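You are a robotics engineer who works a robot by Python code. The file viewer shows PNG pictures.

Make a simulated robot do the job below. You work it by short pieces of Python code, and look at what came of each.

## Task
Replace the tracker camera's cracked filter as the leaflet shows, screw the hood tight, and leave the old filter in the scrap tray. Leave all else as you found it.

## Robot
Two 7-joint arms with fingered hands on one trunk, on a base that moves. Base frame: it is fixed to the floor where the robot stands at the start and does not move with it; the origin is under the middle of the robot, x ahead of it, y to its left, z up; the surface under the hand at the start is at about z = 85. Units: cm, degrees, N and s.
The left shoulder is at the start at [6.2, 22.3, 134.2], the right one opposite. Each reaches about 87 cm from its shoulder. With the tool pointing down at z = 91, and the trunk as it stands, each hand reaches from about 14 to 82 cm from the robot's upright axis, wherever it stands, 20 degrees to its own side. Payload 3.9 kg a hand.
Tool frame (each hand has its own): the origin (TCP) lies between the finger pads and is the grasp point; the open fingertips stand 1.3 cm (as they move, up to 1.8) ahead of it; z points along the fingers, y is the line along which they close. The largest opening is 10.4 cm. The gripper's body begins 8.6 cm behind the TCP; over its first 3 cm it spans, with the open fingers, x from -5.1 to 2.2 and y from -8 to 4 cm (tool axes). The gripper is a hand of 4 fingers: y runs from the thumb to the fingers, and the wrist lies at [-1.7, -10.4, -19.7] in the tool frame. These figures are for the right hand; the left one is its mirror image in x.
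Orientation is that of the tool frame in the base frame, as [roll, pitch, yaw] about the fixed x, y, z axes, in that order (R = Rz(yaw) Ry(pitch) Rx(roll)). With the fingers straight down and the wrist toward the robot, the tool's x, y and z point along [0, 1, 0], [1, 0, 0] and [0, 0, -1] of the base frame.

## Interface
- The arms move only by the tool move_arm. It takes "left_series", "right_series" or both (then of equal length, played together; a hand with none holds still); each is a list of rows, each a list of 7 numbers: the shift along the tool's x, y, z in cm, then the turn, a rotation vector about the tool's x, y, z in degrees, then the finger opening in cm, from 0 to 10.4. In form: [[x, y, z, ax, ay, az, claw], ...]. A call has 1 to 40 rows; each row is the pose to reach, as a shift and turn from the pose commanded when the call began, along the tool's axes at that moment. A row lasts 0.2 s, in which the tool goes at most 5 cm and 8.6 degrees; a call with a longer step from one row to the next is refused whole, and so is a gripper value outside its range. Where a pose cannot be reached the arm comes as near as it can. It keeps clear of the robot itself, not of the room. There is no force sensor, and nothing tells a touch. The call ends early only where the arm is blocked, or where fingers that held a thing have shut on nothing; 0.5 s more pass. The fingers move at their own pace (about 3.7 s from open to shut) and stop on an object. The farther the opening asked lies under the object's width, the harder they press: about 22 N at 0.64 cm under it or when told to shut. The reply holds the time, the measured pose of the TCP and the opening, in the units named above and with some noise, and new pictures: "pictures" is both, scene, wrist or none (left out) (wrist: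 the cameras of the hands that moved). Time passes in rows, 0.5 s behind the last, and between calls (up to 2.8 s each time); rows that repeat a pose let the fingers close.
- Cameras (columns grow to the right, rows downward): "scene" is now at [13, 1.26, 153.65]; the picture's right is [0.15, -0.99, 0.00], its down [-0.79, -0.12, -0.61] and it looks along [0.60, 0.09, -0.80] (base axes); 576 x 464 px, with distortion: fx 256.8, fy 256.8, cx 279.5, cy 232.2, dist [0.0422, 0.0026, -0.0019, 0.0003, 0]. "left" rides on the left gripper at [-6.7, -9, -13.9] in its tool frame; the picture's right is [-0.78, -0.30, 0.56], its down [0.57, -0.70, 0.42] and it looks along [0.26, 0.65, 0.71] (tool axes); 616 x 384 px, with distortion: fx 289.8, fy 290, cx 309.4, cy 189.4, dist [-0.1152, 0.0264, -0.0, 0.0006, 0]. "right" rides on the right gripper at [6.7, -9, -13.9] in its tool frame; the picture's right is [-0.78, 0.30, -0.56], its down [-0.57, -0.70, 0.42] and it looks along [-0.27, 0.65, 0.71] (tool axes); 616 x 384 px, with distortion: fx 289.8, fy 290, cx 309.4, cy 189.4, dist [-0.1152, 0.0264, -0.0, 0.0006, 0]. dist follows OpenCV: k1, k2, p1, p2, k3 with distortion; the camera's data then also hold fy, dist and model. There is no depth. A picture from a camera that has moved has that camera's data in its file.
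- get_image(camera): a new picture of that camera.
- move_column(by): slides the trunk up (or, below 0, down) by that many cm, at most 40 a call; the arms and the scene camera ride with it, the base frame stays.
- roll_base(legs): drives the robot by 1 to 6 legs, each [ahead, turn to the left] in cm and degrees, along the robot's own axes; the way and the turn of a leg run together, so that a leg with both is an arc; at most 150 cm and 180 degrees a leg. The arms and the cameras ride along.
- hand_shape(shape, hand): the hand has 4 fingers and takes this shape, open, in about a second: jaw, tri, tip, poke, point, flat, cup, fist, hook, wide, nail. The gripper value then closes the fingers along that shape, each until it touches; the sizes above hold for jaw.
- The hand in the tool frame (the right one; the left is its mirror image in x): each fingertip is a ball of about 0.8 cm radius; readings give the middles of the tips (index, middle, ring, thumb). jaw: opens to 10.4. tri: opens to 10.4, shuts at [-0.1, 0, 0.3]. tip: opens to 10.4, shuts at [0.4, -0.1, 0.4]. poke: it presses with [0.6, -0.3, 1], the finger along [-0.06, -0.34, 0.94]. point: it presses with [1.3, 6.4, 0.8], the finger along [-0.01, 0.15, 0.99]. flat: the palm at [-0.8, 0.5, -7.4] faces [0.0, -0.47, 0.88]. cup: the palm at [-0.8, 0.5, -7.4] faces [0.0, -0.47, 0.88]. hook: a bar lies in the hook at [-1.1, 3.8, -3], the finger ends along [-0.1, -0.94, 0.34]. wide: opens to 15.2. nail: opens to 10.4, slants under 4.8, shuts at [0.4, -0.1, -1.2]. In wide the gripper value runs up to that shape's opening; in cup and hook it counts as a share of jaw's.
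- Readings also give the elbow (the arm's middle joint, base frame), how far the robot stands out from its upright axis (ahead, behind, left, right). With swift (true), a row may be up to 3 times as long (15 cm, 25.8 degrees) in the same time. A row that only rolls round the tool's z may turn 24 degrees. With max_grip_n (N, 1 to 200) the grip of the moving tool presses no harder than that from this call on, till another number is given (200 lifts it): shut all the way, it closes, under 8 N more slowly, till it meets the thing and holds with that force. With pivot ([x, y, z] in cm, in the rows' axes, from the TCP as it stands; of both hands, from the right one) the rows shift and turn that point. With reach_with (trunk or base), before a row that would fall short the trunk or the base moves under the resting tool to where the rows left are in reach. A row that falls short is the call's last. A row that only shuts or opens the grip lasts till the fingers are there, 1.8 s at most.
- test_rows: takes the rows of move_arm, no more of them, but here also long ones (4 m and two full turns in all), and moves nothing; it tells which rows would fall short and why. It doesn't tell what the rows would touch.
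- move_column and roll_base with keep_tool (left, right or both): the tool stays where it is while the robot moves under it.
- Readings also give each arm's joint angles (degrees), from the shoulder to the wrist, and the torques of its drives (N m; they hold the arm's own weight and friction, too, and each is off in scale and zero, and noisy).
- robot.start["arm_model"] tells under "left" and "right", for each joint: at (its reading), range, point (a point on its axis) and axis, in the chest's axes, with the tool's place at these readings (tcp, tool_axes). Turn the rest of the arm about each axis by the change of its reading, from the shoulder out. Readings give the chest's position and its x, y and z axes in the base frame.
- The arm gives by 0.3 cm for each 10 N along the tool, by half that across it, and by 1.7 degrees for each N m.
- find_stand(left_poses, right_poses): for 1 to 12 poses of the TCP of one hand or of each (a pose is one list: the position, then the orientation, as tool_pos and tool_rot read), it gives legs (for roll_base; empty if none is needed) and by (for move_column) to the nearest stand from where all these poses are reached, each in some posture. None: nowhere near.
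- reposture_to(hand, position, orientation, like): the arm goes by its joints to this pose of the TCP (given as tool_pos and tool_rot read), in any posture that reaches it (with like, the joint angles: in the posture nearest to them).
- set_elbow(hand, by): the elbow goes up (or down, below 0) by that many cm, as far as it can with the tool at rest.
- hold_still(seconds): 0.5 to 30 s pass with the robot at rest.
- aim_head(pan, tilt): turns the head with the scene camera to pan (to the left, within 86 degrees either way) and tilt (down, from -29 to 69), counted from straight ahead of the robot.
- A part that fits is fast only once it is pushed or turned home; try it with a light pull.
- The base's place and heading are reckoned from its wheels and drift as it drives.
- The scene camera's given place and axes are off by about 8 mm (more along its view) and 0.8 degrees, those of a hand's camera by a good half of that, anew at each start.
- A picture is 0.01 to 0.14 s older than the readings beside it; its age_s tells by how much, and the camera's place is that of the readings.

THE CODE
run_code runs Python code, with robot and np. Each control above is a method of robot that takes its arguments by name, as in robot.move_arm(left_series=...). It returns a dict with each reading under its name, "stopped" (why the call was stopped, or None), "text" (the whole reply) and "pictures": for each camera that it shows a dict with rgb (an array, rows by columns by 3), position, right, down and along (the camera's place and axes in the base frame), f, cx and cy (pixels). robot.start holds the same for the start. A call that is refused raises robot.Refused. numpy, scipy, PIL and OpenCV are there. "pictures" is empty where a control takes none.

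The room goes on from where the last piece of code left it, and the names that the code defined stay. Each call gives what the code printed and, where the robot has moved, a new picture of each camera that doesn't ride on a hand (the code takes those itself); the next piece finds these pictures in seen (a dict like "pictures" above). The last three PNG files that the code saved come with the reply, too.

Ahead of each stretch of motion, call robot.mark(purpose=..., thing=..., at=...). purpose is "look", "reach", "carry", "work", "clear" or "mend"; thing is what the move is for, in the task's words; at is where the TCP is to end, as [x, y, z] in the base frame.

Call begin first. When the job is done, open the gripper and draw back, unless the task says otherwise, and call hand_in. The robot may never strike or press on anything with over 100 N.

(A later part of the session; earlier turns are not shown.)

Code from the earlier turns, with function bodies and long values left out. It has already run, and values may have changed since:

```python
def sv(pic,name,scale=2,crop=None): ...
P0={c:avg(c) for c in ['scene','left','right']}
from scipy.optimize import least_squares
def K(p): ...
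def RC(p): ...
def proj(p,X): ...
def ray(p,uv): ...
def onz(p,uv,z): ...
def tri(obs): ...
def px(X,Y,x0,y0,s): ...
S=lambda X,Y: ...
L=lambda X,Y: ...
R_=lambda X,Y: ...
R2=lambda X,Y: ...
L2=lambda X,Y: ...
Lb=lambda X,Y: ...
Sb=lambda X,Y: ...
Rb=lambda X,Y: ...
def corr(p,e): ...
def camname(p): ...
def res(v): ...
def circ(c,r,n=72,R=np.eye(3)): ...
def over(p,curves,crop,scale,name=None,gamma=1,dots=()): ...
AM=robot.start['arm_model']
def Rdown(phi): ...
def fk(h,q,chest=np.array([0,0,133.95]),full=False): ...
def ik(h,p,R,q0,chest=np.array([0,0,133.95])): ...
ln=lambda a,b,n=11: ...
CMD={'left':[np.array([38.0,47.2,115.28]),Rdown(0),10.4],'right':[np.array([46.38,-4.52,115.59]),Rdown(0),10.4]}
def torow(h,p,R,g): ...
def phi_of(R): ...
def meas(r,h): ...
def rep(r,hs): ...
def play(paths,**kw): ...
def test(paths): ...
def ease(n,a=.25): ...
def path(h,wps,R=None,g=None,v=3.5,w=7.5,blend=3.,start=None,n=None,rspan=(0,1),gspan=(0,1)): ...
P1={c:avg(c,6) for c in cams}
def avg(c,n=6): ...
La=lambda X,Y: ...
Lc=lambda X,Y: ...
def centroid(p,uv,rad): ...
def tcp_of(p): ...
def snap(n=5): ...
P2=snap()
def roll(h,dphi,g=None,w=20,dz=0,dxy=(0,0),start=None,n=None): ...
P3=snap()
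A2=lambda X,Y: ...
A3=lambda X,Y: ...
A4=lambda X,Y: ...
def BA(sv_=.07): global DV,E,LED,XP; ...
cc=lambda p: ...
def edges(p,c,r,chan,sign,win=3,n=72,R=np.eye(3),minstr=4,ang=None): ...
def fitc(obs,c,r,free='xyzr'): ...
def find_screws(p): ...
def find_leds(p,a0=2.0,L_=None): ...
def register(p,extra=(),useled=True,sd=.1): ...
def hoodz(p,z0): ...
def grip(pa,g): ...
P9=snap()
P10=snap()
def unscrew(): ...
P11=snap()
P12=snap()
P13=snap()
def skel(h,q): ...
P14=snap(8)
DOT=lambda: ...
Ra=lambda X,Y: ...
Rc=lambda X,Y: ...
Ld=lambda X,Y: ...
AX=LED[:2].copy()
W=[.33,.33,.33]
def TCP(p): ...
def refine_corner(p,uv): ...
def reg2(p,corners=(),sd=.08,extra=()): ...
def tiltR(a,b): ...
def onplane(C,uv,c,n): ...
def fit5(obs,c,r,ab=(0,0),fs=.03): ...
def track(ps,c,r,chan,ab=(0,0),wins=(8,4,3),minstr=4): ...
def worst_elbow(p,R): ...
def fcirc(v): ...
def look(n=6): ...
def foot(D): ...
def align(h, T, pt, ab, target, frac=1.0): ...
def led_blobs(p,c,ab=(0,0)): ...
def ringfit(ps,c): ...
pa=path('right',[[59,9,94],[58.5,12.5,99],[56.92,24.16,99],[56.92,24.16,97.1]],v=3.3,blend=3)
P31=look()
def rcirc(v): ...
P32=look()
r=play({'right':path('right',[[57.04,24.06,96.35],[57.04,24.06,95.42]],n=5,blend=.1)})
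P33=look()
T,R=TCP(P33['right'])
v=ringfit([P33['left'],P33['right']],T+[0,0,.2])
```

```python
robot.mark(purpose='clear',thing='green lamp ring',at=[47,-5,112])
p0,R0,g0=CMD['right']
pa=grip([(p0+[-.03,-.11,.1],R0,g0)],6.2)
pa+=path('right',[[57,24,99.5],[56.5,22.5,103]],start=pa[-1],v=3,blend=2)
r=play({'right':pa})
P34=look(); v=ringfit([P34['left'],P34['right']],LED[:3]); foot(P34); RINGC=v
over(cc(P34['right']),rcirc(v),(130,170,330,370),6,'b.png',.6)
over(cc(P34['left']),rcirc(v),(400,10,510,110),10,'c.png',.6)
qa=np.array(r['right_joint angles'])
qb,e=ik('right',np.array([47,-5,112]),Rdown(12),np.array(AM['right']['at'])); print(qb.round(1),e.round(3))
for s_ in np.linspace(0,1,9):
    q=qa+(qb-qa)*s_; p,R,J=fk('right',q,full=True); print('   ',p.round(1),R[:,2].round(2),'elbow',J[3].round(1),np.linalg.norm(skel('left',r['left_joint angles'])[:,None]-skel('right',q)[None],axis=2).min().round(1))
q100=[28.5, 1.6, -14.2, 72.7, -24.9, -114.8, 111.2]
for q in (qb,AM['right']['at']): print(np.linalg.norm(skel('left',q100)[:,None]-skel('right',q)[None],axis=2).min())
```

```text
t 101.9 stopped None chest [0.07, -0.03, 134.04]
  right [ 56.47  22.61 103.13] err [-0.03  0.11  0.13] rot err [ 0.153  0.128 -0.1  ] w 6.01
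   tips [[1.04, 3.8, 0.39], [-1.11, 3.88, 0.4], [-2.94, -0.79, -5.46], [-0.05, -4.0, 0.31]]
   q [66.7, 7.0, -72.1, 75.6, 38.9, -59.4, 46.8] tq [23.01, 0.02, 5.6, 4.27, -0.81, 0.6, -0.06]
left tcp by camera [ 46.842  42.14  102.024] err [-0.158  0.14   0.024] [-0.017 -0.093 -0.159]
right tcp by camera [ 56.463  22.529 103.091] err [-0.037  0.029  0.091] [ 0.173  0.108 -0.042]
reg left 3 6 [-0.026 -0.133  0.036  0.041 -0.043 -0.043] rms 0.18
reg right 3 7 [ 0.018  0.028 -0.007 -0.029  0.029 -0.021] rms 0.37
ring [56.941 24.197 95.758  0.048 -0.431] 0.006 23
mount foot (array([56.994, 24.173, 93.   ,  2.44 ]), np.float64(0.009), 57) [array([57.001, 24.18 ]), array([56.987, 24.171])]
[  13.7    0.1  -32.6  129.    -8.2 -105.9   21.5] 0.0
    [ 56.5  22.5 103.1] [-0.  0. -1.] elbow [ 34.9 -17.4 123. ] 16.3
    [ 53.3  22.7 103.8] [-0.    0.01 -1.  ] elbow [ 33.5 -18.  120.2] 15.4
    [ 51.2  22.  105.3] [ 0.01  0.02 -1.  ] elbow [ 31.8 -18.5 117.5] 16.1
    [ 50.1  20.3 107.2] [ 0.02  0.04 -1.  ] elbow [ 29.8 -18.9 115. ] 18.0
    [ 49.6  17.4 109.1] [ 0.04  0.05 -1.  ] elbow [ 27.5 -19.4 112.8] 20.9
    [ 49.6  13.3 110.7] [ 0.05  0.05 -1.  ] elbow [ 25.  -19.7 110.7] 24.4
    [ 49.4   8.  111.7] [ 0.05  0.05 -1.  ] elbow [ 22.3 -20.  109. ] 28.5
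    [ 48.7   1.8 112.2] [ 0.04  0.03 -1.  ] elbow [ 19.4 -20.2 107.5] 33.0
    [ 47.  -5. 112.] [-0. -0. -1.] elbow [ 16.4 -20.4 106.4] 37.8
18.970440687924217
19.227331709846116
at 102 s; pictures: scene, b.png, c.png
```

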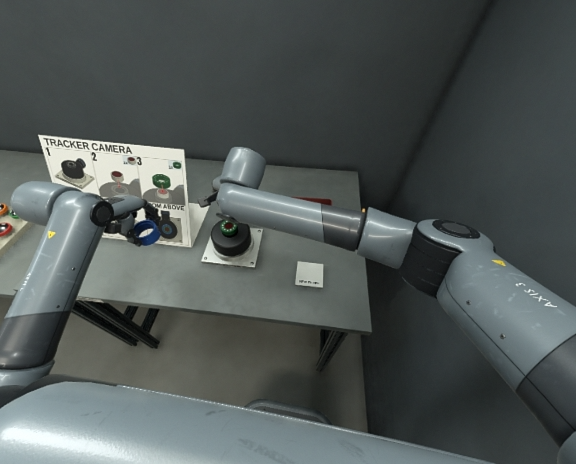

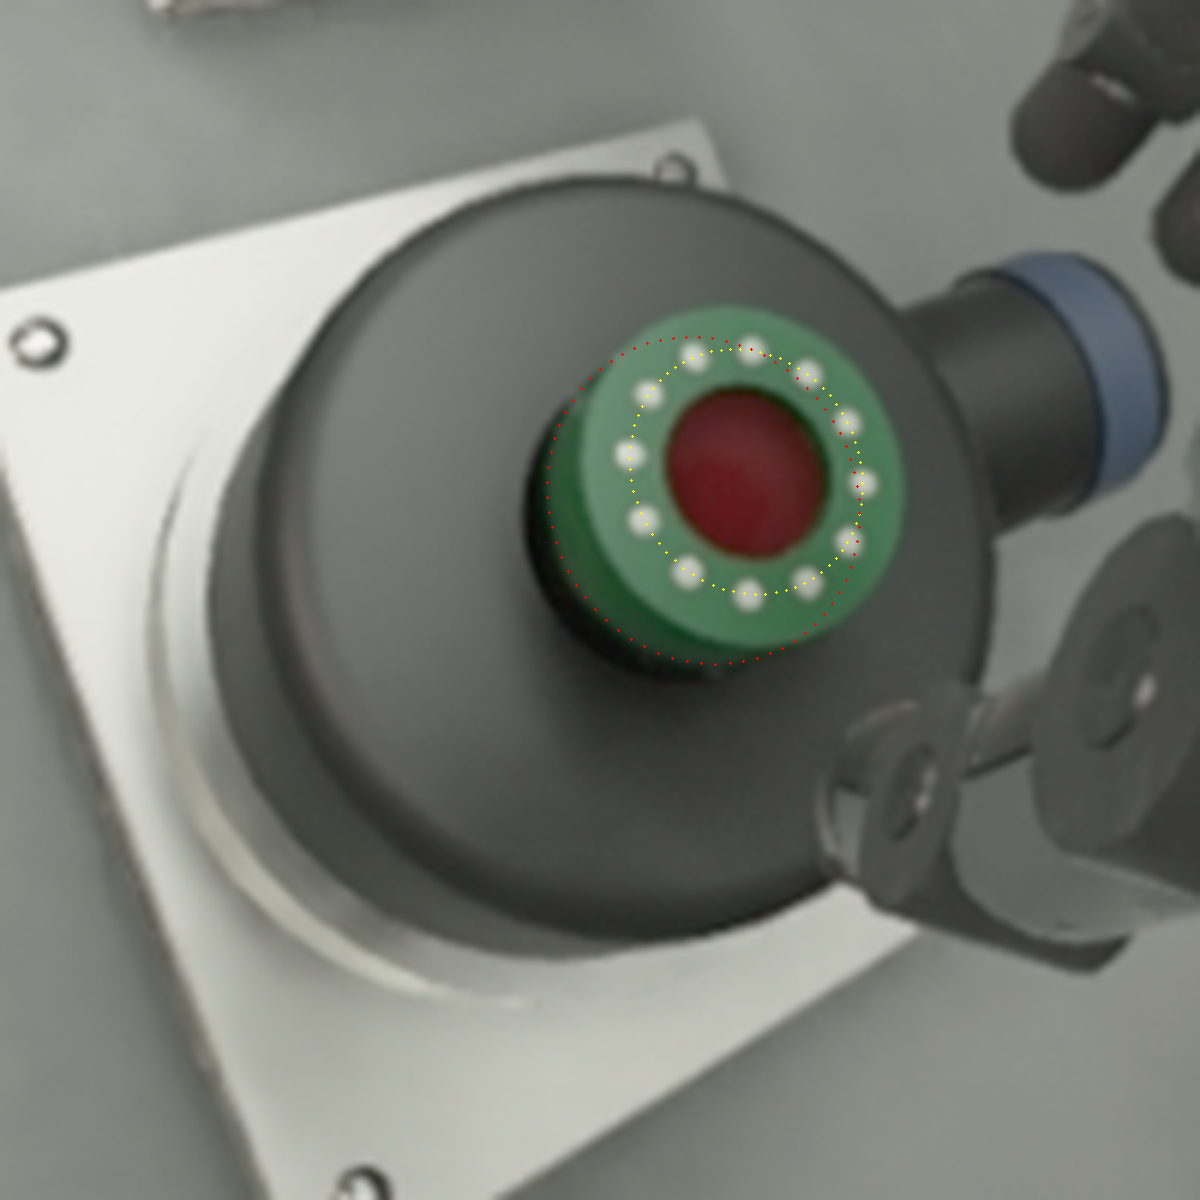

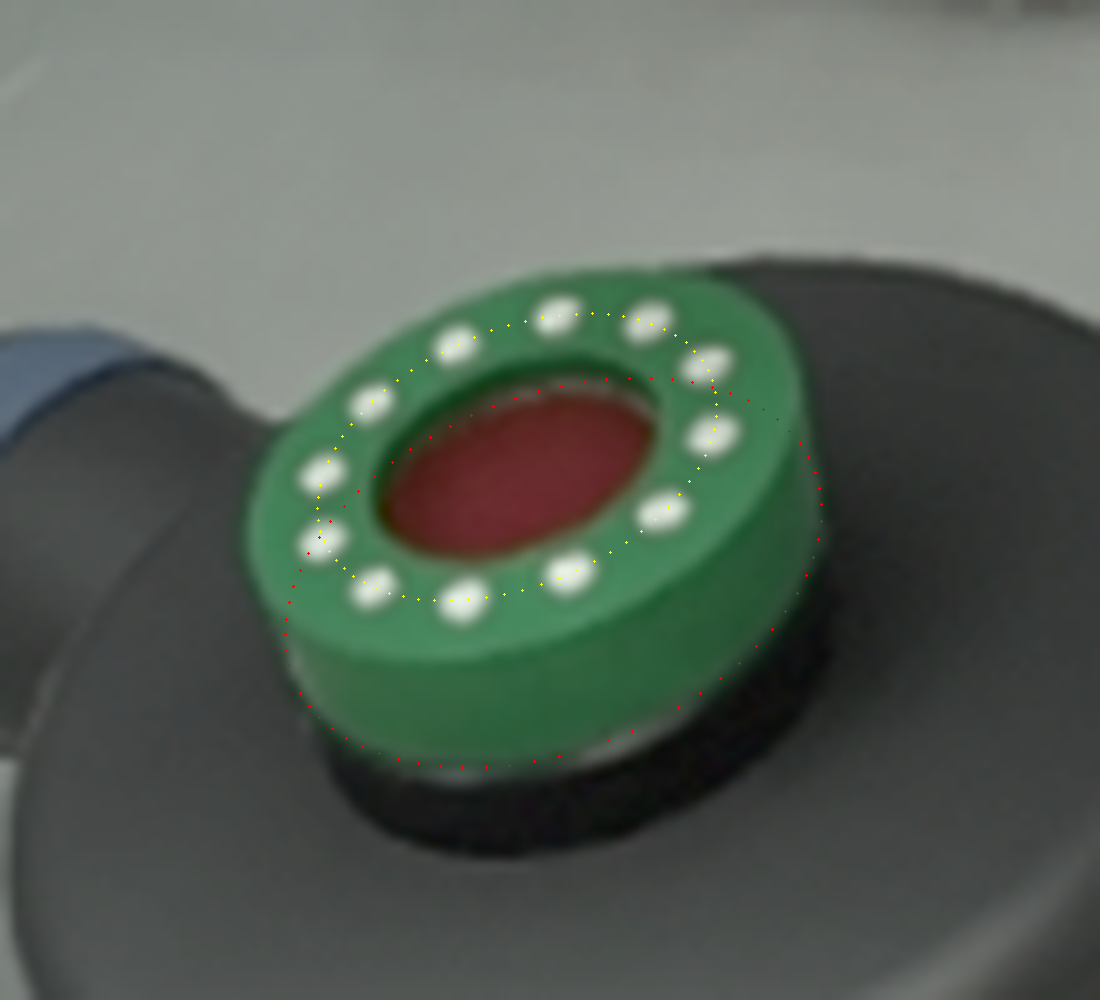

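```python
r=robot.reposture_to(hand='right',position=[47,-5,112],orientation=[180,0,102],like=[float(x) for x in qb])
CMD['right']=[np.array([47,-5,112.]),Rdown(12),6.2]; rep(r,['right']); print(r['right_elbow'],r['stands out'])
robot.mark(purpose='carry',thing='hood',at=[56.95,24.25,96.1])
pa=path('left',[[56.95,24.2,102],[56.95,24.2,98.7]],Rdown(95),v=3.5,w=8,blend=2.5,rspan=(0,.93))
t_=test({'left':pa}); assert 'every row' in t_['text']
r=play({'left':pa})
def lookL(n=6):
    D=snap(n); reg2(D['left'],['corner_fl','corner_fr','leafbase','corner_nl','corner_nr'] if phi_of(CMD['left'][1])>0 else ['corner_nl','corner_nr','card1','card2','card3']); return D
def lookL(n=6):
    D=snap(n); reg2(D['left'],['corner_fl','corner_fr','leafbase'] if phi_of(CMD['left'][1])>0 else ['corner_nl','corner_nr','card2','card3']); return D
B=[-.5,0,1]
P35=lookL(); T,R=TCP(P35['left'])
v=track([P35['left']],T+[0,0,1.05],2.9,B,wins=(4,3)); print(T,R.T@(v[:3]-T),R.T@tiltR(*v[3:])[:,2])
for D in (P10,P11,P12,P13,P34):
    T_,R_t=TCP(D['left']); w=track([D['left']],T_+[0,0,1.05],2.9,B,wins=(4,3)); print('    in tool',R_t.T@(w[:3]-T_),R_t.T@tiltR(*w[3:])[:,2])
def hcirc(v):
    Rf=tiltR(*v[3:]); return [circ(v[:3],2.9,R=Rf),circ(v[:3]-3.35*Rf[:,2],2.9,R=Rf)]
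over(cc(P35['left']),hcirc(v)+rcirc(RINGC)+[circ([*AX,93],2.44)],(240,130,530,384),5,'b.png',.6,dots=DOT())
```

```text
t 103.7 stopped stopped (right hand): the arm was blocked; the commanded pose is now the measured one chest [0.08, 0.16, 134.0]
  right [ 51.71   5.75 108.13] err [ 4.71 10.75 -3.87] rot err [ 3.002  2.822 10.654] w 6.01
   tips [[1.04, 3.8, 0.39], [-1.11, 3.88, 0.4], [-2.94, -0.79, -5.46], [-0.05, -4.0, 0.31]]
   q [46.8, 31.3, -57.3, 115.8, 30.8, -81.8, 57.6] tq [20.29, 2.39, 5.51, 5.85, -0.86, 0.46, -0.04]
[30.6, -31.76, 118.37] [59.3, 23.5, 48.5, 38.5]
left hand would fall short: row 15 (row 15: the arm would meet the other arm; short by 0.5 cm and 2.0 degrees; the last pose is in reach with the trunk moved by -5.0 cm; with reach_with the robot looks for a place from which the rows are in reach)
left fingertips at the last pose, as now bent (base frame): [[57.7, 27.4, 98.4], [55.6, 27.2, 98.4], [54.0, 23.5, 105.2], [57.3, 20.8, 98.5]]
Traceback (most recent call last):
  File "code50", line 6, in <module>
    t_=test({'left':pa}); assert 'every row' in t_['text']
                                 ^^^^^^^^^^^^^^^^^^^^^^^^^
AssertionError
at 104 s; pictures: scene
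```

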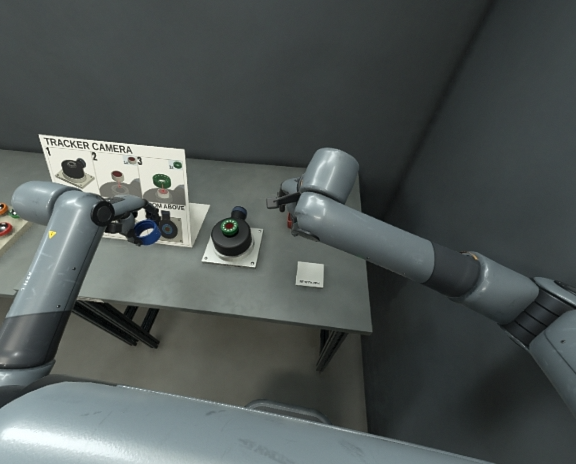

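```python
print(r['text'])
pm,Rm=meas(r,'right'); CMD['right']=[pm,Rm,6.2]
q=np.array(r['right_joint angles']); p_,R_f=fk('right',q)
for k in range(8):
    print(q.round(0),fk('right',q,full=True)[2][3].round(1))
    q2=q.copy(); q2[1]-=12; q,e=ik('right',p_,R_f,q2)
P35=snap(4); reg2(P35['left'],['corner_nl','corner_nr','leafcorner']); ringfit([P35['left'],P34['right']],LED[:3])
sv(P35['right'],'a.png',2)
```

```text
t: 103.7
left_tool_pos: [47.17, 42.09, 102.01]
left_tool_rot: [180.0, 0.1, 84.8]
left_gripper_width: 4.5
left_shape: tri
left_fingertips: [[-0.95, 3.21, 0.42], [1.07, 3.04, 0.33], [3.03, -0.39, -6.31], [-0.12, -3.39, 0.32]]
left_joint angles: [-10.9, 33.1, 14.7, 122.0, 39.3, -76.7, -1.3]
left_joint torques: [6.68, 8.05, 6.0, 7.68, -0.71, 0.94, 0.17]
left_elbow: [4.53, 38.24, 110.39]
right_tool_pos: [51.71, 5.75, 108.13]
right_tool_rot: [-178.2, -3.7, 112.6]
right_gripper_width: 6.01
right_shape: tri
right_fingertips: [[1.04, 3.8, 0.39], [-1.11, 3.88, 0.4], [-2.94, -0.79, -5.46], [-0.05, -4.0, 0.31]]
right_joint angles: [46.8, 31.3, -57.3, 115.8, 30.8, -81.8, 57.6]
right_joint torques: [20.29, 2.39, 5.51, 5.85, -0.86, 0.46, -0.04]
right_elbow: [30.6, -31.76, 118.37]
trunk travel left (down, up): [-79.3, 14.7]
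robot x, y, heading: [-0.12, 0.27, 0.2]
stands out: [59.3, 23.5, 48.5, 38.5]
chest position: [0.08, 0.16, 134.0]
chest axes: [[1.0, 0.0, -0.0002], [0.0, 1.0, -0.0018], [0.0002, 0.0018, 1.0]]
head pan, tilt: [8.8, 52.7]
stopped (right hand): the arm was blocked; the commanded pose is now the measured one
[ 47.  31. -57. 116.  31. -82.  58.] [ 30.5 -32.  118.3]
[ 44.  29. -55. 115.  29. -83.  55.] [ 29.8 -31.2 117. ]
[ 42.  26. -53. 115.  27. -85.  53.] [ 29.1 -30.4 115.8]
[ 40.  24. -51. 114.  25. -87.  50.] [ 28.2 -29.4 114.5]
[ 37.  21. -48. 114.  22. -88.  47.] [ 27.4 -28.2 113.3]
[ 35.  18. -46. 113.  20. -89.  44.] [ 26.5 -27.  112.2]
[ 33.  14. -44. 113.  17. -91.  40.] [ 25.5 -25.6 111.2]
[ 31.  11. -42. 112.  14. -92.  37.] [ 24.5 -24.2 110.3]
left tcp by camera [ 47.058  42.009 101.956] err [ 0.058  0.009 -0.044] [-0.214  0.012 -0.176]
right tcp by camera [ 51.618   5.724 108.196] err [-0.092 -0.026  0.066] [ 0.097 -0.06  -0.019]
reg left 3 6 [-0.111  0.045  0.018  0.008 -0.079  0.049] rms 0.21
ring [56.941 24.197 95.757 -0.076 -0.274] 0.006 22
at 104 s; pictures: a.png
```

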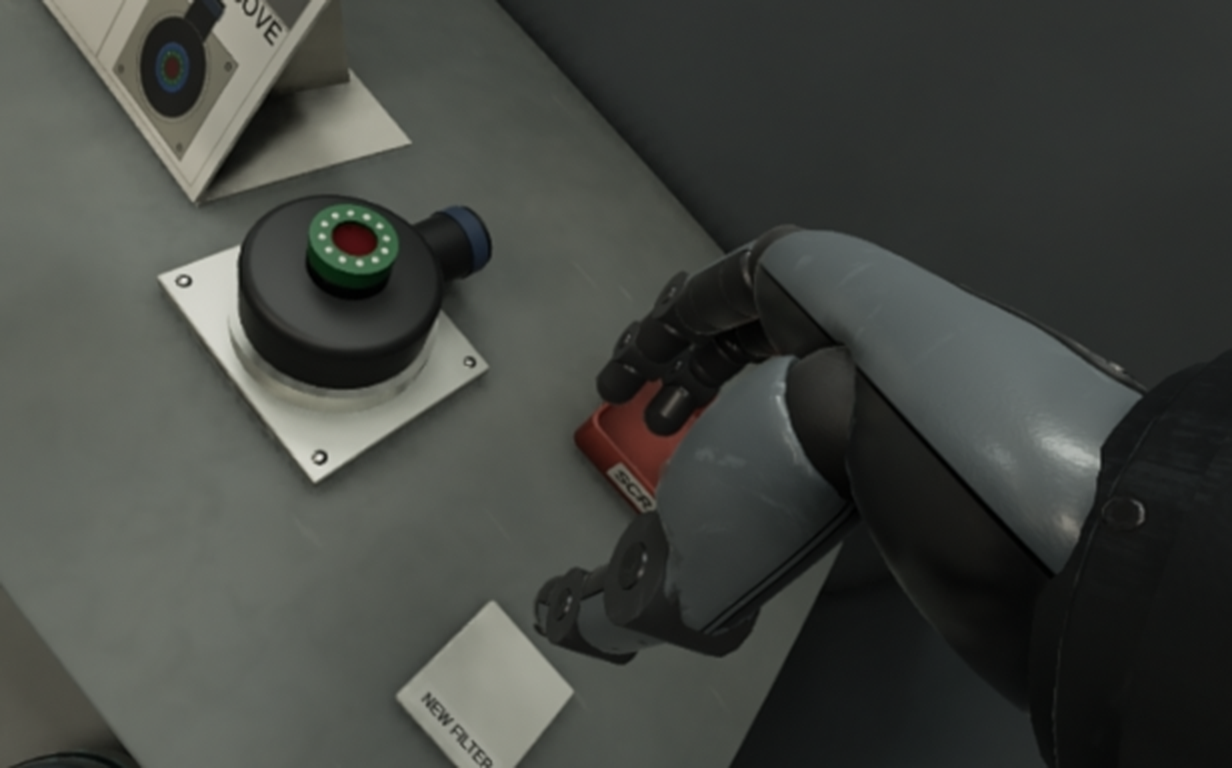

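```python
robot.mark(purpose='mend',thing='right elbow, away from the wall',at=[51.7,5.7,108.1])
r=robot.set_elbow(hand='right',by=-11); rep(r,['right']); print(r['right_elbow'],r['stands out'])
qr=np.array(r['right_joint angles'])
for tgt,ph in [([51.7,5.7,108.1],22),([50,0,108],15),([49,-2,108],12),([49,-3,110],10),([50,-3,106],10)]:
    q,e=ik('right',np.array(tgt),Rdown(ph),qr); print(tgt,q.round(0),fk('right',q,full=True)[2][3].round(1),np.linalg.norm(skel('left',q100)[:,None]-skel('right',q)[None],axis=2).min().round(1))
```

```text
t 105.2 stopped None chest [0.02, 0.04, 134.06]
  right [ 51.78   5.63 108.2 ] err [ 0.07 -0.12  0.07] rot err [0.054 0.131 0.107] w 6.01
   tips [[1.04, 3.8, 0.39], [-1.11, 3.88, 0.4], [-2.94, -0.79, -5.46], [-0.05, -4.0, 0.31]]
   q [24.9, -0.2, -36.7, 109.7, 4.5, -94.0, 26.7] tq [16.85, -3.56, 1.16, 9.0, -0.66, 0.77, 0.02]
[21.36, -19.17, 108.55] [59.2, 23.5, 48.4, 28.8]
[51.7, 5.7, 108.1] [ 25.   1. -40. 110.   1. -93.  28.] [ 21.5 -19.6 108.6] 7.6
[50, 0, 108] [ 18.   4. -38. 118.  -3. -97.  29.] [ 18.7 -22.1 107.2] 13.7
[49, -2, 108] [ 16.   6. -37. 122.  -5. -98.  30.] [ 17.4 -22.9 106.7] 16.0
[49, -3, 110] [  17.    5.  -36.  124.   -5. -102.   31.] [ 18.2 -22.5 107. ] 16.9
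[50, -3, 106] [ 14.   7. -37. 120.  -6. -94.  31.] [ 16.6 -23.4 106.4] 16.5
at 105 s; pictures: scene
```

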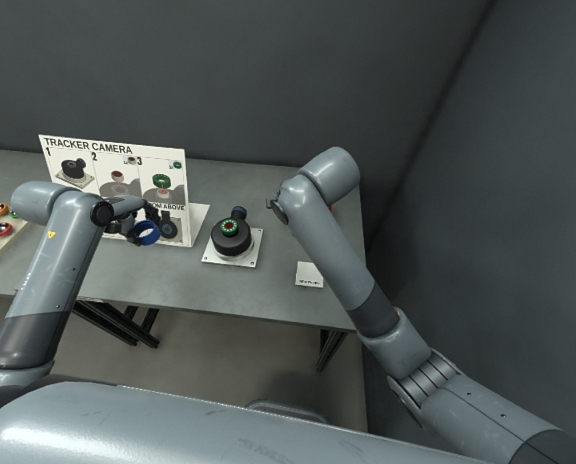

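```python
robot.mark(purpose='clear',thing='green lamp ring',at=[49.5,-2.5,106])
r=play({'right':path('right',[[50.6,1.6,107]],Rdown(12),n=2)}); print(r['right_elbow'],r['stands out'])
if r['right_elbow'][1]>-23.3:
    r=play({'right':path('right',[[49.5,-2.5,106]],Rdown(5),n=2)}); print(r['right_elbow'],r['stands out'])
print(np.linalg.norm(skel('left',q100)[:,None]-skel('right',r['right_joint angles'])[None],axis=2).min().round(1))
pa=path('left',[[56.95,24.2,102],[56.95,24.2,98.7]],Rdown(95),v=3.5,w=8,blend=2.5,rspan=(0,.93))
t_=test({'left':pa+[(np.array([57,24.2,95.6]),Rdown(100),3.6)]})
```

```text
t 106.8 stopped None chest [0.02, 0.04, 134.09]
  right [ 50.75   1.25 107.17] err [ 0.15 -0.35  0.17] rot err [ 0.021 -0.098  0.3  ] w 6.01
   tips [[1.04, 3.8, 0.39], [-1.11, 3.88, 0.4], [-2.94, -0.79, -5.46], [-0.05, -4.0, 0.31]]
   q [22.6, 9.3, -42.3, 116.1, -0.3, -95.3, 39.1] tq [15.8, -2.6, 2.47, 9.07, -0.79, 0.63, -0.03]
[20.85, -23.77, 108.37] [58.0, 23.5, 48.4, 31.4]
12.6
every row is in reach
left fingertips at the last pose, as now bent (base frame): [[57.4, 27.5, 95.3], [55.4, 27.0, 95.3], [54.1, 23.3, 102.1], [57.7, 20.8, 95.4]]
at 107 s; pictures: scene
```

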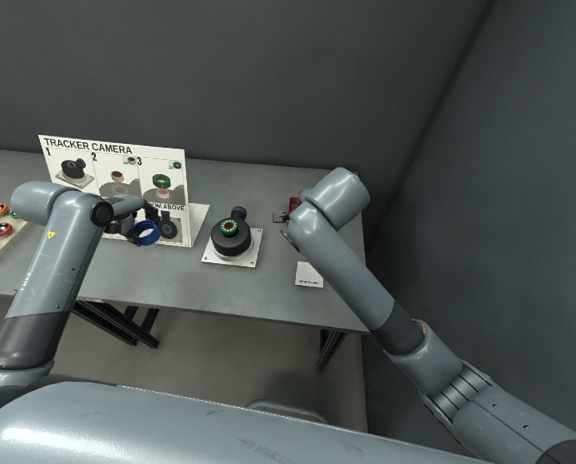

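```python
r=play({'right':path('right',[[50.4,-1.6,106]],Rdown(10),n=2)}); print(r['right_elbow'],r['stands out'])
print(np.linalg.norm(skel('left',q100)[:,None]-skel('right',r['right_joint angles'])[None],axis=2).min().round(1))
assert not r['stopped']
robot.mark(purpose='carry',thing='hood',at=[56.95,24.25,96.1])
t_=test({'left':pa}); assert 'every row' in t_['text']
r=play({'left':pa}); print(r['right_elbow'],r['stands out'])
def lookL(n=6):
    D=snap(n); reg2(D['left'],['corner_fl','corner_fr','leafbase'] if phi_of(CMD['left'][1])>0 else ['corner_nl','corner_nr','card2','card3']); return D
B=[-.5,0,1]
P36=lookL(); T,R=TCP(P36['left'])
v=track([P36['left']],T+[0,0,1.05],2.9,B,wins=(4,3)); print(T,R.T@(v[:3]-T),R.T@tiltR(*v[3:])[:,2])
for D in (P10,P11,P12,P13,P34):
    T_,R_t=TCP(D['left']); w=track([D['left']],T_+[0,0,1.05],2.9,B,wins=(4,3)); print('    in tool',R_t.T@(w[:3]-T_),R_t.T@tiltR(*w[3:])[:,2])
def hcirc(v):
    Rf=tiltR(*v[3:]); return [circ(v[:3],2.9,R=Rf),circ(v[:3]-3.35*Rf[:,2],2.9,R=Rf)]
over(cc(P36['left']),hcirc(v)+rcirc(RINGC)+[circ([*AX,93],2.44)],(240,130,530,384),5,'b.png',.6,dots=DOT())
sv(P36['right'],'a.png',2)
```

```text
t 107.9 stopped None chest [0.03, 0.05, 134.11]
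  right [ 50.48  -1.82 106.09] err [ 0.08 -0.22  0.09] rot err [ 0.017 -0.098  0.1  ] w 6.01
   tips [[1.04, 3.8, 0.39], [-1.11, 3.88, 0.4], [-2.94, -0.79, -5.46], [-0.05, -4.0, 0.31]]
   q [19.5, 14.1, -41.2, 119.4, 0.5, -94.0, 40.1] tq [15.42, -2.41, 2.41, 8.72, -0.82, 0.56, -0.06]
[19.11, -26.69, 107.81] [57.8, 23.5, 48.4, 33.8]
15.4
every row is in reach
left fingertips at the last pose, as now bent (base frame): [[57.7, 27.3, 98.4], [55.6, 27.2, 98.4], [54.0, 23.5, 105.2], [57.2, 20.8, 98.5]]
t 111.8 stopped None chest [0.03, -0.01, 133.99]
  left [56.88 24.14 98.86] err [-0.07 -0.06  0.16] rot err [-0.  -0.  -0.5] w 4.52
   tips [[-1.06, 3.24, 0.38], [1.07, 3.04, 0.33], [3.03, -0.39, -6.31], [0.01, -3.46, 0.33]]
   q [27.8, -1.8, -10.0, 77.6, -32.5, -114.9, 100.7] tq [14.8, 0.41, 0.41, 8.33, -1.33, -0.06, 0.17]
[19.44, -26.6, 107.79] [66.3, 23.5, 30.8, 33.9]
left tcp by camera [56.9   24.122 98.759] err [-0.05  -0.078  0.059] [-0.074 -0.081 -0.4  ]
right tcp by camera [ 50.504  -1.904 106.057] err [ 0.104 -0.304  0.057] [ 0.105 -0.15   0.039]
reg left 2 5 [-0.036 -0.05   0.105 -0.002 -0.042  0.003] rms 0.26
fit [56.757 24.344 99.564  1.856 -0.686] 0.008 51
[56.854 24.236 98.732] [ 0.087  0.114 -0.833] [ 0.014 -0.032 -0.999]
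fit [56.96  24.246 96.983  0.508  0.116] 0.005 51
    in tool [ 0.045  0.017 -0.989] [ 0.    -0.008 -1.   ]
fit [56.989 24.2   97.115  0.12  -0.037] 0.007 51
    in tool [-0.037 -0.083 -1.079] [-0.001 -0.005 -1.   ]
fit [56.827 24.378 97.435  0.403  0.576] 0.004 51
    in tool [-0.008  0.002 -1.047] [-0.014 -0.01  -1.   ]
fit [ 56.841  24.107 101.992   0.254   0.363] 0.008 52
    in tool [-0.02  -0.038 -1.093] [-0.014 -0.006 -1.   ]
fit [ 47.013  42.12  102.984  -0.369  -1.822] 0.01 53
    in tool [ 0.04   0.037 -0.905] [ 0.003 -0.029 -1.   ]
at 112 s; pictures: scene, b.png, a.png
```

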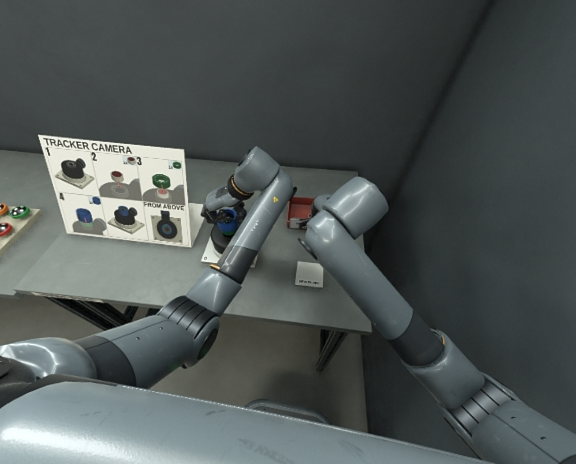

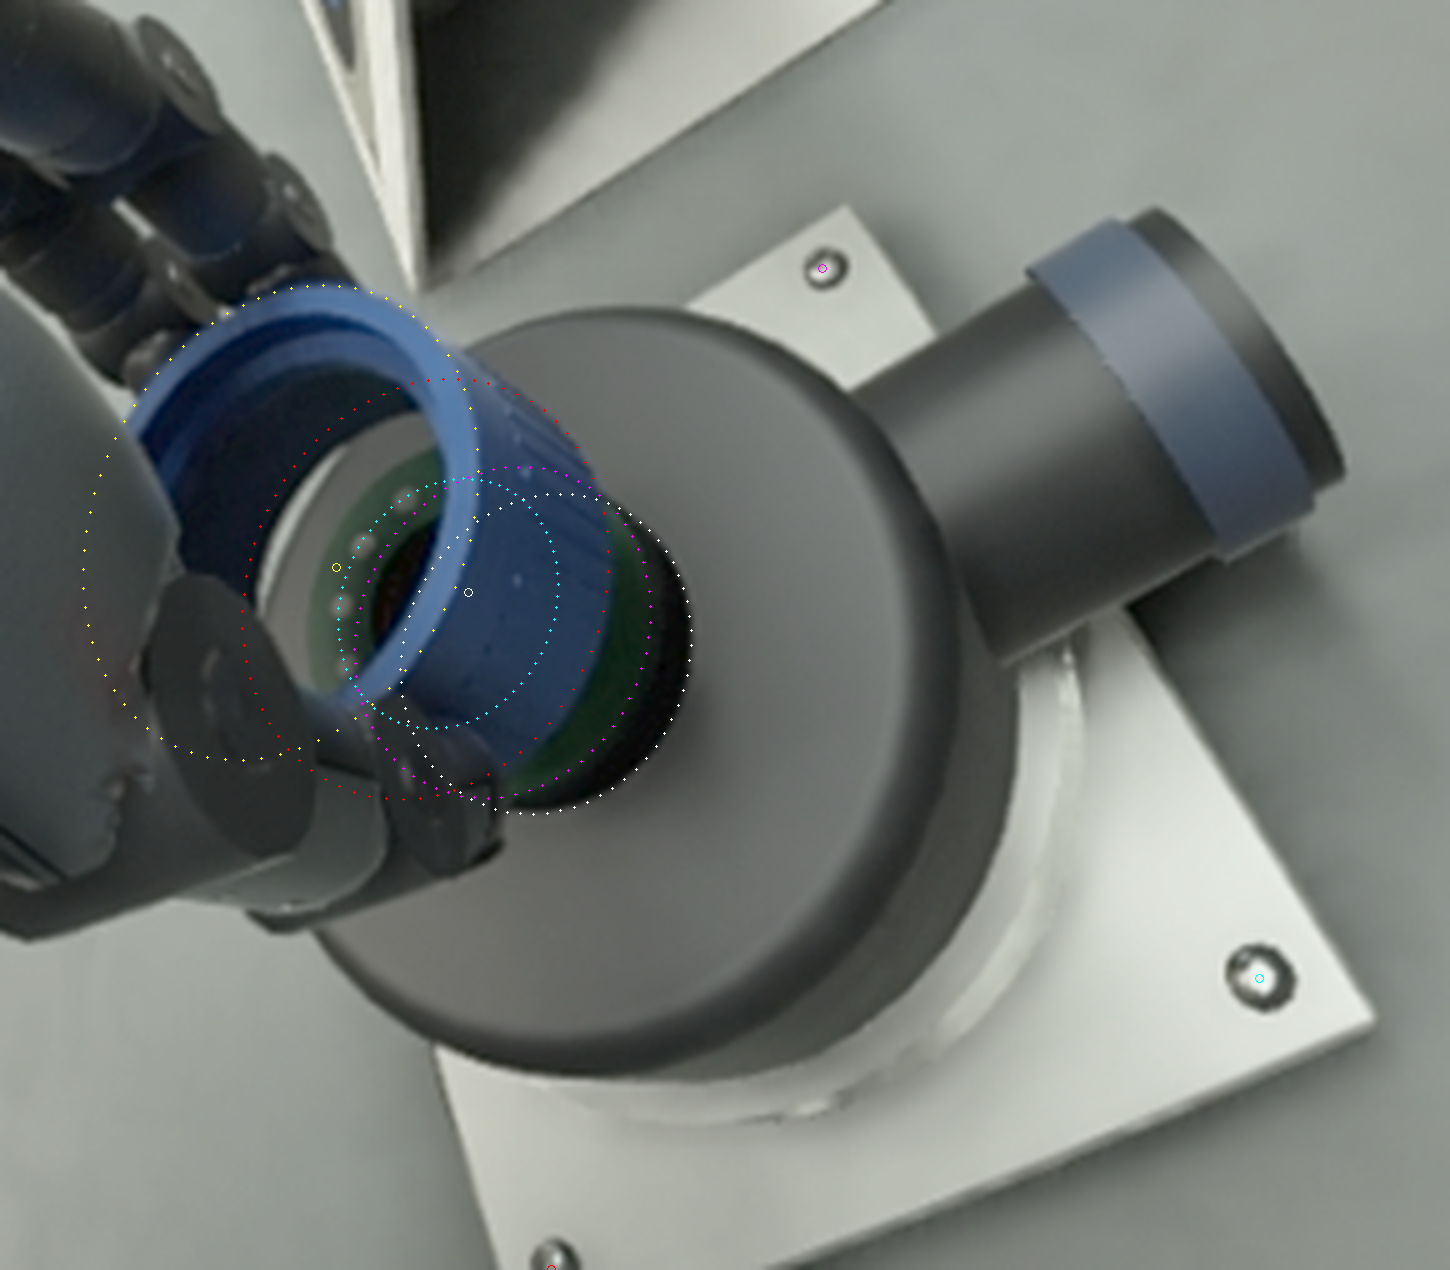

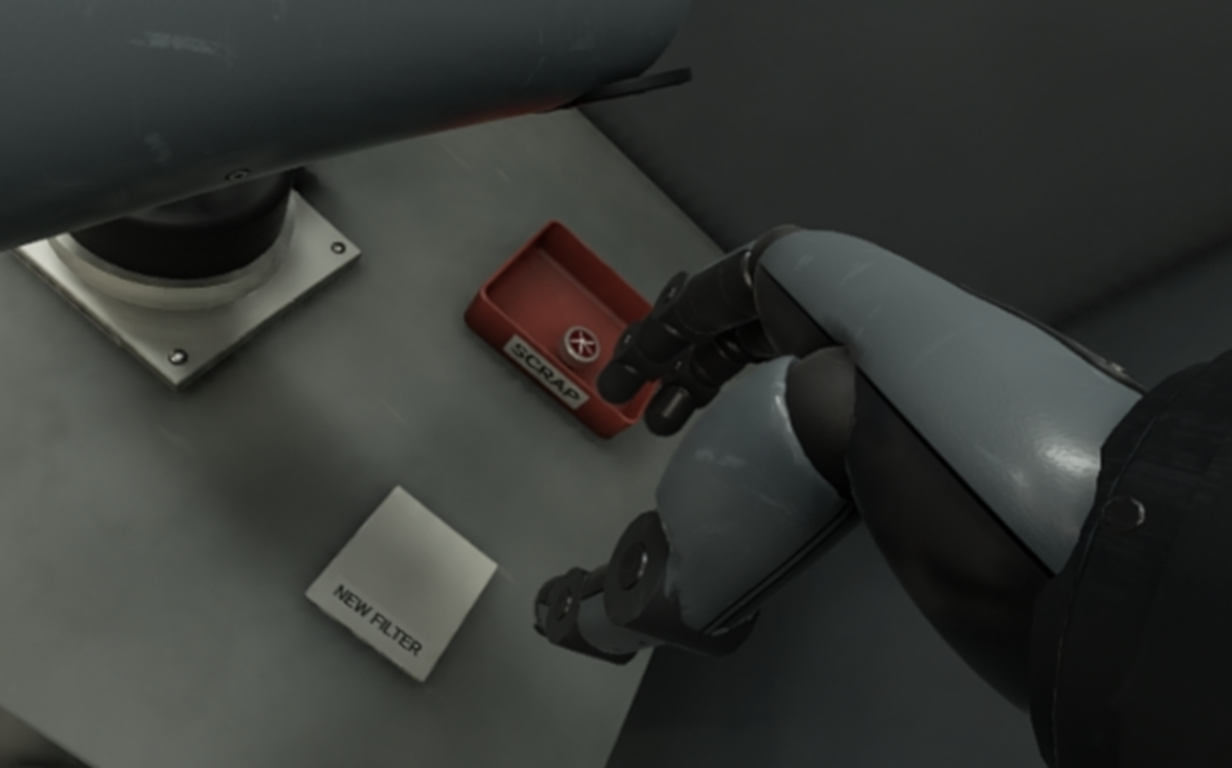

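```python
def bang(p): # side of a circle that faces the camera
    d=p['position'][:2]-AX; return np.degrees(np.arctan2(d[1],d[0]))
o=[]
for D,z in ((P1,96.735),(P2,96.735),(P3,96.74)):
    p=D['left']; a=bang(p); o.append((p,edges(p,[*AX,z-3.35],2.9,B,-1,ang=(a-5,a+75),n=30,minstr=2)))
p=P0['right']; a=bang(p); o.append((p,edges(p,[*AX,93.4],2.9,B,-1,ang=(a-75,a+75),n=30,minstr=2)))
hb=fitc(o,[*AX,93.4],2.9,'zr'); print(hb)
o=[(D['left'],edges(D['left'],[*AX,96.74],2.9,B,-1)) for D in (P1,P2)]
ht=fitc(o,[*AX,96.74],2.9,'z'); print(ht)
HH=ht[0][2]-hb[0][2]; HR=hb[0][3]
def hoodfit(p,c,zt=None):
    v=np.r_[c,0,0.]; C=cc(p); T,R=TCP(p)
    for w in (4,2.5):
        Rf=tiltR(*v[3:]); d=p['position'][:2]-v[:2]; a=np.degrees(np.arctan2(d[1],d[0]))
        e1=edges(p,v[:3],2.9,B,-1,win=w,n=70,R=Rf,ang=(a-10,a+180)); e2=edges(p,v[:3]-HH*Rf[:,2],HR,B,-1,win=w,n=40,R=Rf,ang=(a-5,a+75),minstr=2)
        def f(v):
            n=tiltR(*v[3:])[:,2]; b=v[:3]-HH*n
            r_=np.r_[np.linalg.norm(onplane(C,e1,v[:3],n)-v[:3],axis=1)-2.9,np.linalg.norm(onplane(C,e2,b,n)-b,axis=1)-HR]
            return r_ if zt is None else np.r_[r_,np.ones(20)*(v[2]-T[2]-zt)*.3]
        s=least_squares(f,v,loss='soft_l1',f_scale=.02,x_scale=[1,1,1,30,30]); v=s.x
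    n=tiltR(*v[3:])[:,2]; print('hood',v,np.median(np.abs(s.fun)).round(3),'bottom',v[:3]-HH*n,'| in tool',R.T@(v[:3]-T),R.T@n); return v
for zt in (None,1.05):
    for D in (P9,P10,P11,P12,P13,P34,P36): v=hoodfit(D['left'],TCP(D['left'])[0]+[0,0,1.05],zt)
    print()
p=P36['left']; a=bang(p)
print('foot',fitc([(p,edges(p,[*AX,93.0],2.44,W,1,ang=(a-40,a+75),n=40,minstr=2))],[*AX,93.0],2.44,'xy'))
```

```text
(array([56.979, 24.187, 93.382,  2.868]), np.float64(0.01), 120)
(array([56.979, 24.187, 96.741,  2.9  ]), np.float64(0.008), 104)
hood [57.014 24.141 97.078 -0.574  1.056] 0.011 bottom [56.952 24.108 93.72 ] | in tool [ 0.043 -0.16  -1.173] [-0.021  0.012 -1.   ]
hood [57.012 24.139 97.159 -0.733  1.409] 0.012 bottom [56.93  24.096 93.801] | in tool [ 0.003 -0.094 -1.165] [-0.024  0.011 -1.   ]
hood [57.026 24.114 97.261 -0.982  1.308] 0.013 bottom [56.949 24.057 93.904] | in tool [-0.067 -0.171 -1.225] [-0.026  0.012 -1.   ]
hood [56.901 24.233 97.651 -0.925  1.224] 0.01 bottom [56.829 24.179 94.293] | in tool [-0.07  -0.149 -1.262] [-0.027  0.012 -1.   ]
hood [ 56.887  24.013 102.117  -0.28    0.276] 0.012 bottom [56.871 23.997 98.758] | in tool [-0.059 -0.135 -1.217] [-0.013  0.003 -1.   ]
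hood [ 47.04   42.132 102.972   0.777  -1.609] 0.011 bottom [47.135 42.178 99.615] | in tool [ 0.055  0.063 -0.894] [-0.016 -0.024 -1.   ]
hood [56.898 24.067 99.957 -0.322  0.057] 0.012 bottom [56.895 24.048 96.599] | in tool [-0.032 -0.174 -1.225] [-0.002  0.005 -1.   ]

hood [56.982 24.207 96.983 -0.186  0.927] 0.008 bottom [56.928 24.196 93.625] | in tool [ 0.068 -0.092 -1.078] [-0.019  0.005 -1.   ]
hood [56.983 24.196 97.073 -0.409  1.285] 0.011 bottom [56.908 24.172 93.715] | in tool [ 0.027 -0.035 -1.079] [-0.021  0.006 -1.   ]
hood [56.98  24.208 97.118 -0.404  0.968] 0.011 bottom [56.923 24.185 93.76 ] | in tool [-0.029 -0.073 -1.082] [-0.019  0.003 -1.   ]
hood [56.856 24.326 97.512 -0.437  1.028] 0.018 bottom [56.796 24.3   94.153] | in tool [-0.032 -0.053 -1.123] [-0.023  0.004 -1.   ]
hood [ 56.835  24.112 101.977   0.28    0.345] 0.011 bottom [56.814 24.128 98.618] | in tool [-0.014 -0.033 -1.078] [-0.014 -0.007 -1.   ]
hood [ 46.953  42.109 103.1     1.343  -1.187] 0.011 bottom [47.022 42.187 99.743] | in tool [ 0.023 -0.022 -1.022] [-0.026 -0.016 -1.   ]
hood [56.859 24.148 99.833  0.345 -0.402] 0.015 bottom [56.882 24.168 96.474] | in tool [ 0.001 -0.089 -1.101] [ 0.007 -0.006 -1.   ]

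foot (array([56.999, 24.174, 93.   ,  2.44 ]), np.float64(0.008), 40)
at 112 s; pictures: none, as the robot has not moved
```

```python
r=play({'left':path('left',[[57.05,24.2,98.3],[57.05,24.2,97.5]],n=4,blend=.2)})
def hlook(name='b.png'):
    D=lookL(); p=D['left']; T,R=TCP(p); print('tcp',T,'err',T-CMD['left'][0]); v=hoodfit(p,T+[0,0,1.05],1.05)
    over(cc(p),hcirc(v)+rcirc(RINGC)[:1],(240,150,440,340),6,name,.6); return D,v
P37,v=hlook()
```

```text
t 113.1 stopped None chest [0.03, 0.02, 134.04]
  left [57.04 24.09 97.46] err [-0.01 -0.11 -0.04] rot err [-0.1   -0.008 -0.5  ] w 4.52
   tips [[-1.06, 3.24, 0.38], [1.07, 3.04, 0.33], [3.03, -0.39, -6.31], [0.01, -3.46, 0.33]]
   q [27.5, -0.2, -12.1, 76.6, -29.6, -114.3, 103.1] tq [14.71, -0.29, 0.99, 8.37, -1.43, 0.0, 0.11]
left tcp by camera [56.997 24.101 97.552] err [-0.053 -0.099  0.052] [-0.194  0.004 -0.382]
right tcp by camera [ 50.494  -1.889 106.069] err [ 0.094 -0.289  0.069] [ 0.09  -0.154  0.035]
reg left 2 5 [-0.068 -0.092  0.011  0.003 -0.046 -0.015] rms 0.14
tcp [56.977 24.196 97.628] err [-0.073 -0.004  0.128]
hood [56.987 24.119 98.717  0.295 -0.479] 0.012 bottom [57.015 24.136 95.359] | in tool [-0.004 -0.081 -1.089] [ 0.009 -0.007 -1.   ]
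at 113 s; pictures: scene, b.png
```

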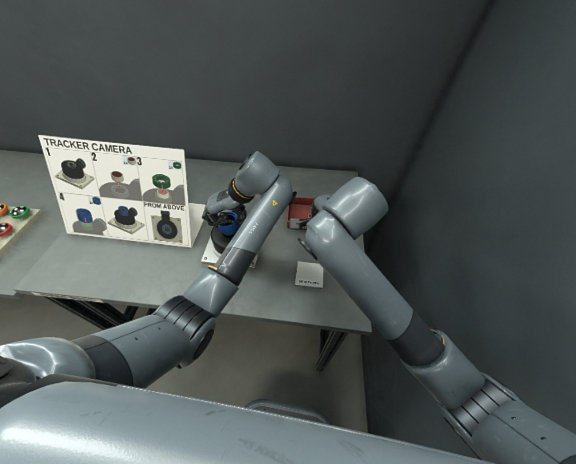

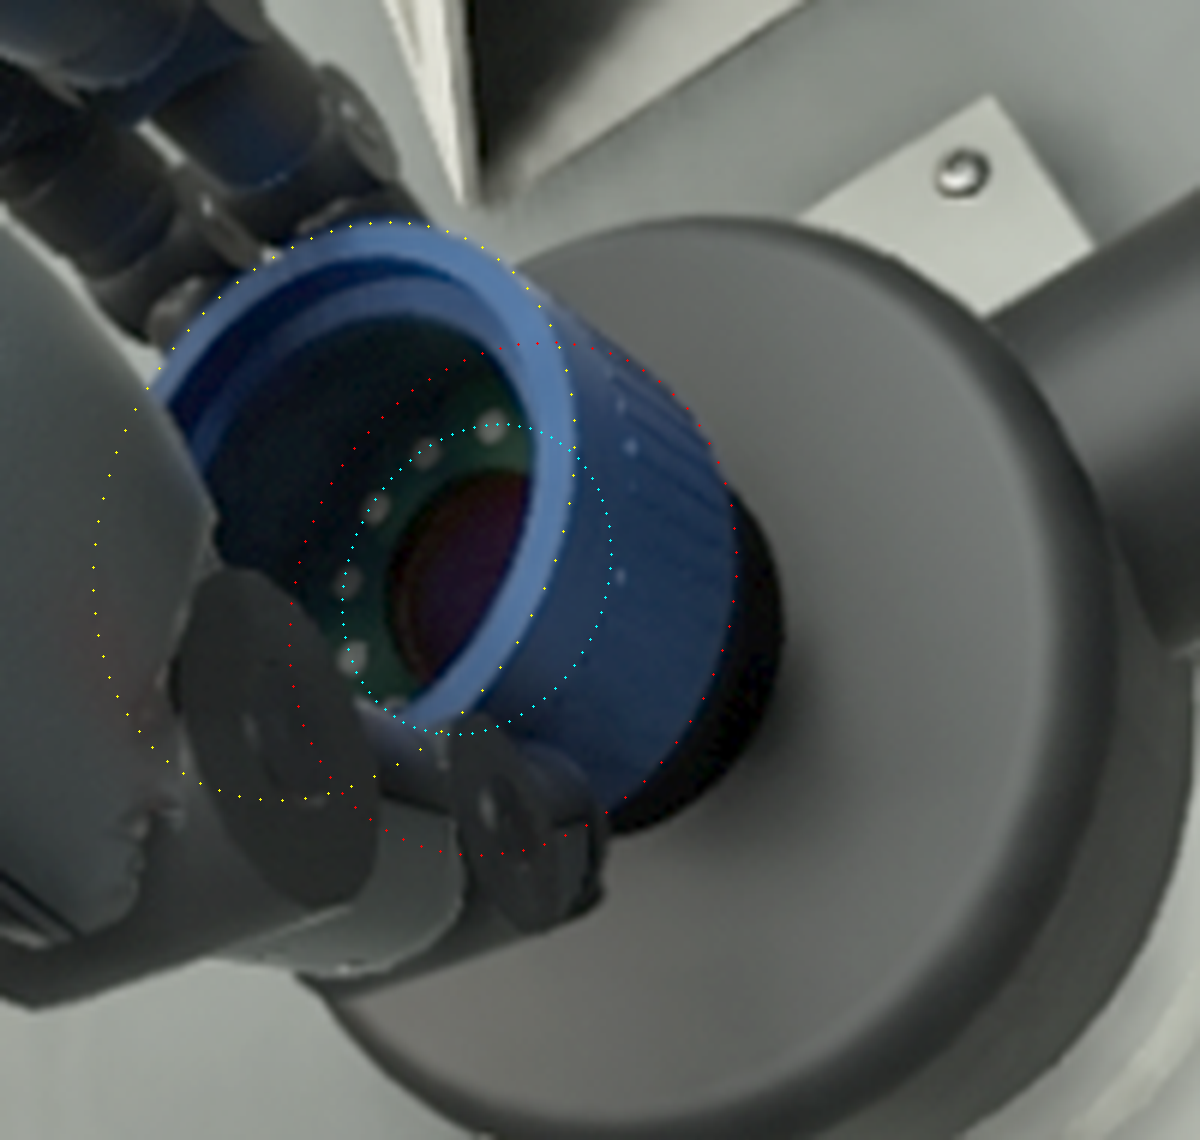

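```python
r=play({'left':path('left',[[57.03,24.23,95.85]],n=5)})
P38,v=hlook(); hoodz(P38['left'],97.2)
```

```text
t 114.6 stopped None chest [-0.01, 0.01, 134.04]
  left [57.13 24.24 95.99] err [0.1  0.01 0.14] rot err [-0.1   -0.008 -0.5  ] w 4.52
   tips [[-1.06, 3.24, 0.38], [1.07, 3.04, 0.33], [3.03, -0.39, -6.31], [0.01, -3.46, 0.33]]
   q [26.8, -0.4, -12.1, 74.9, -29.4, -112.2, 104.3] tq [15.01, 0.23, 0.72, 7.45, -1.1, 0.09, 0.13]
left tcp by camera [56.942 24.269 95.985] err [-0.088  0.039  0.135] [-0.132 -0.043 -0.407]
right tcp by camera [ 50.481  -1.885 106.082] err [ 0.081 -0.285  0.082] [ 0.096 -0.176  0.047]
reg left 2 5 [-0.017 -0.01  -0.019 -0.008 -0.008  0.002] rms 0.21
tcp [56.936 24.267 96.013] err [-0.094  0.037  0.163]
hood [56.979 24.222 97.1   -0.235  0.801] 0.011 bottom [56.932 24.209 93.742] | in tool [-0.04  -0.051 -1.087] [-0.015  0.001 -1.   ]
hood (array([56.979, 24.187, 97.13 ,  2.9  ]), np.float64(0.017), 41) (array([57.004, 24.179, 97.15 ,  2.9  ]), np.float64(0.005), 41)
  tcp [56.936 24.267 96.013] hoodtop in tool [-0.036 -0.086 -1.117]
at 115 s; pictures: scene, b.png
```

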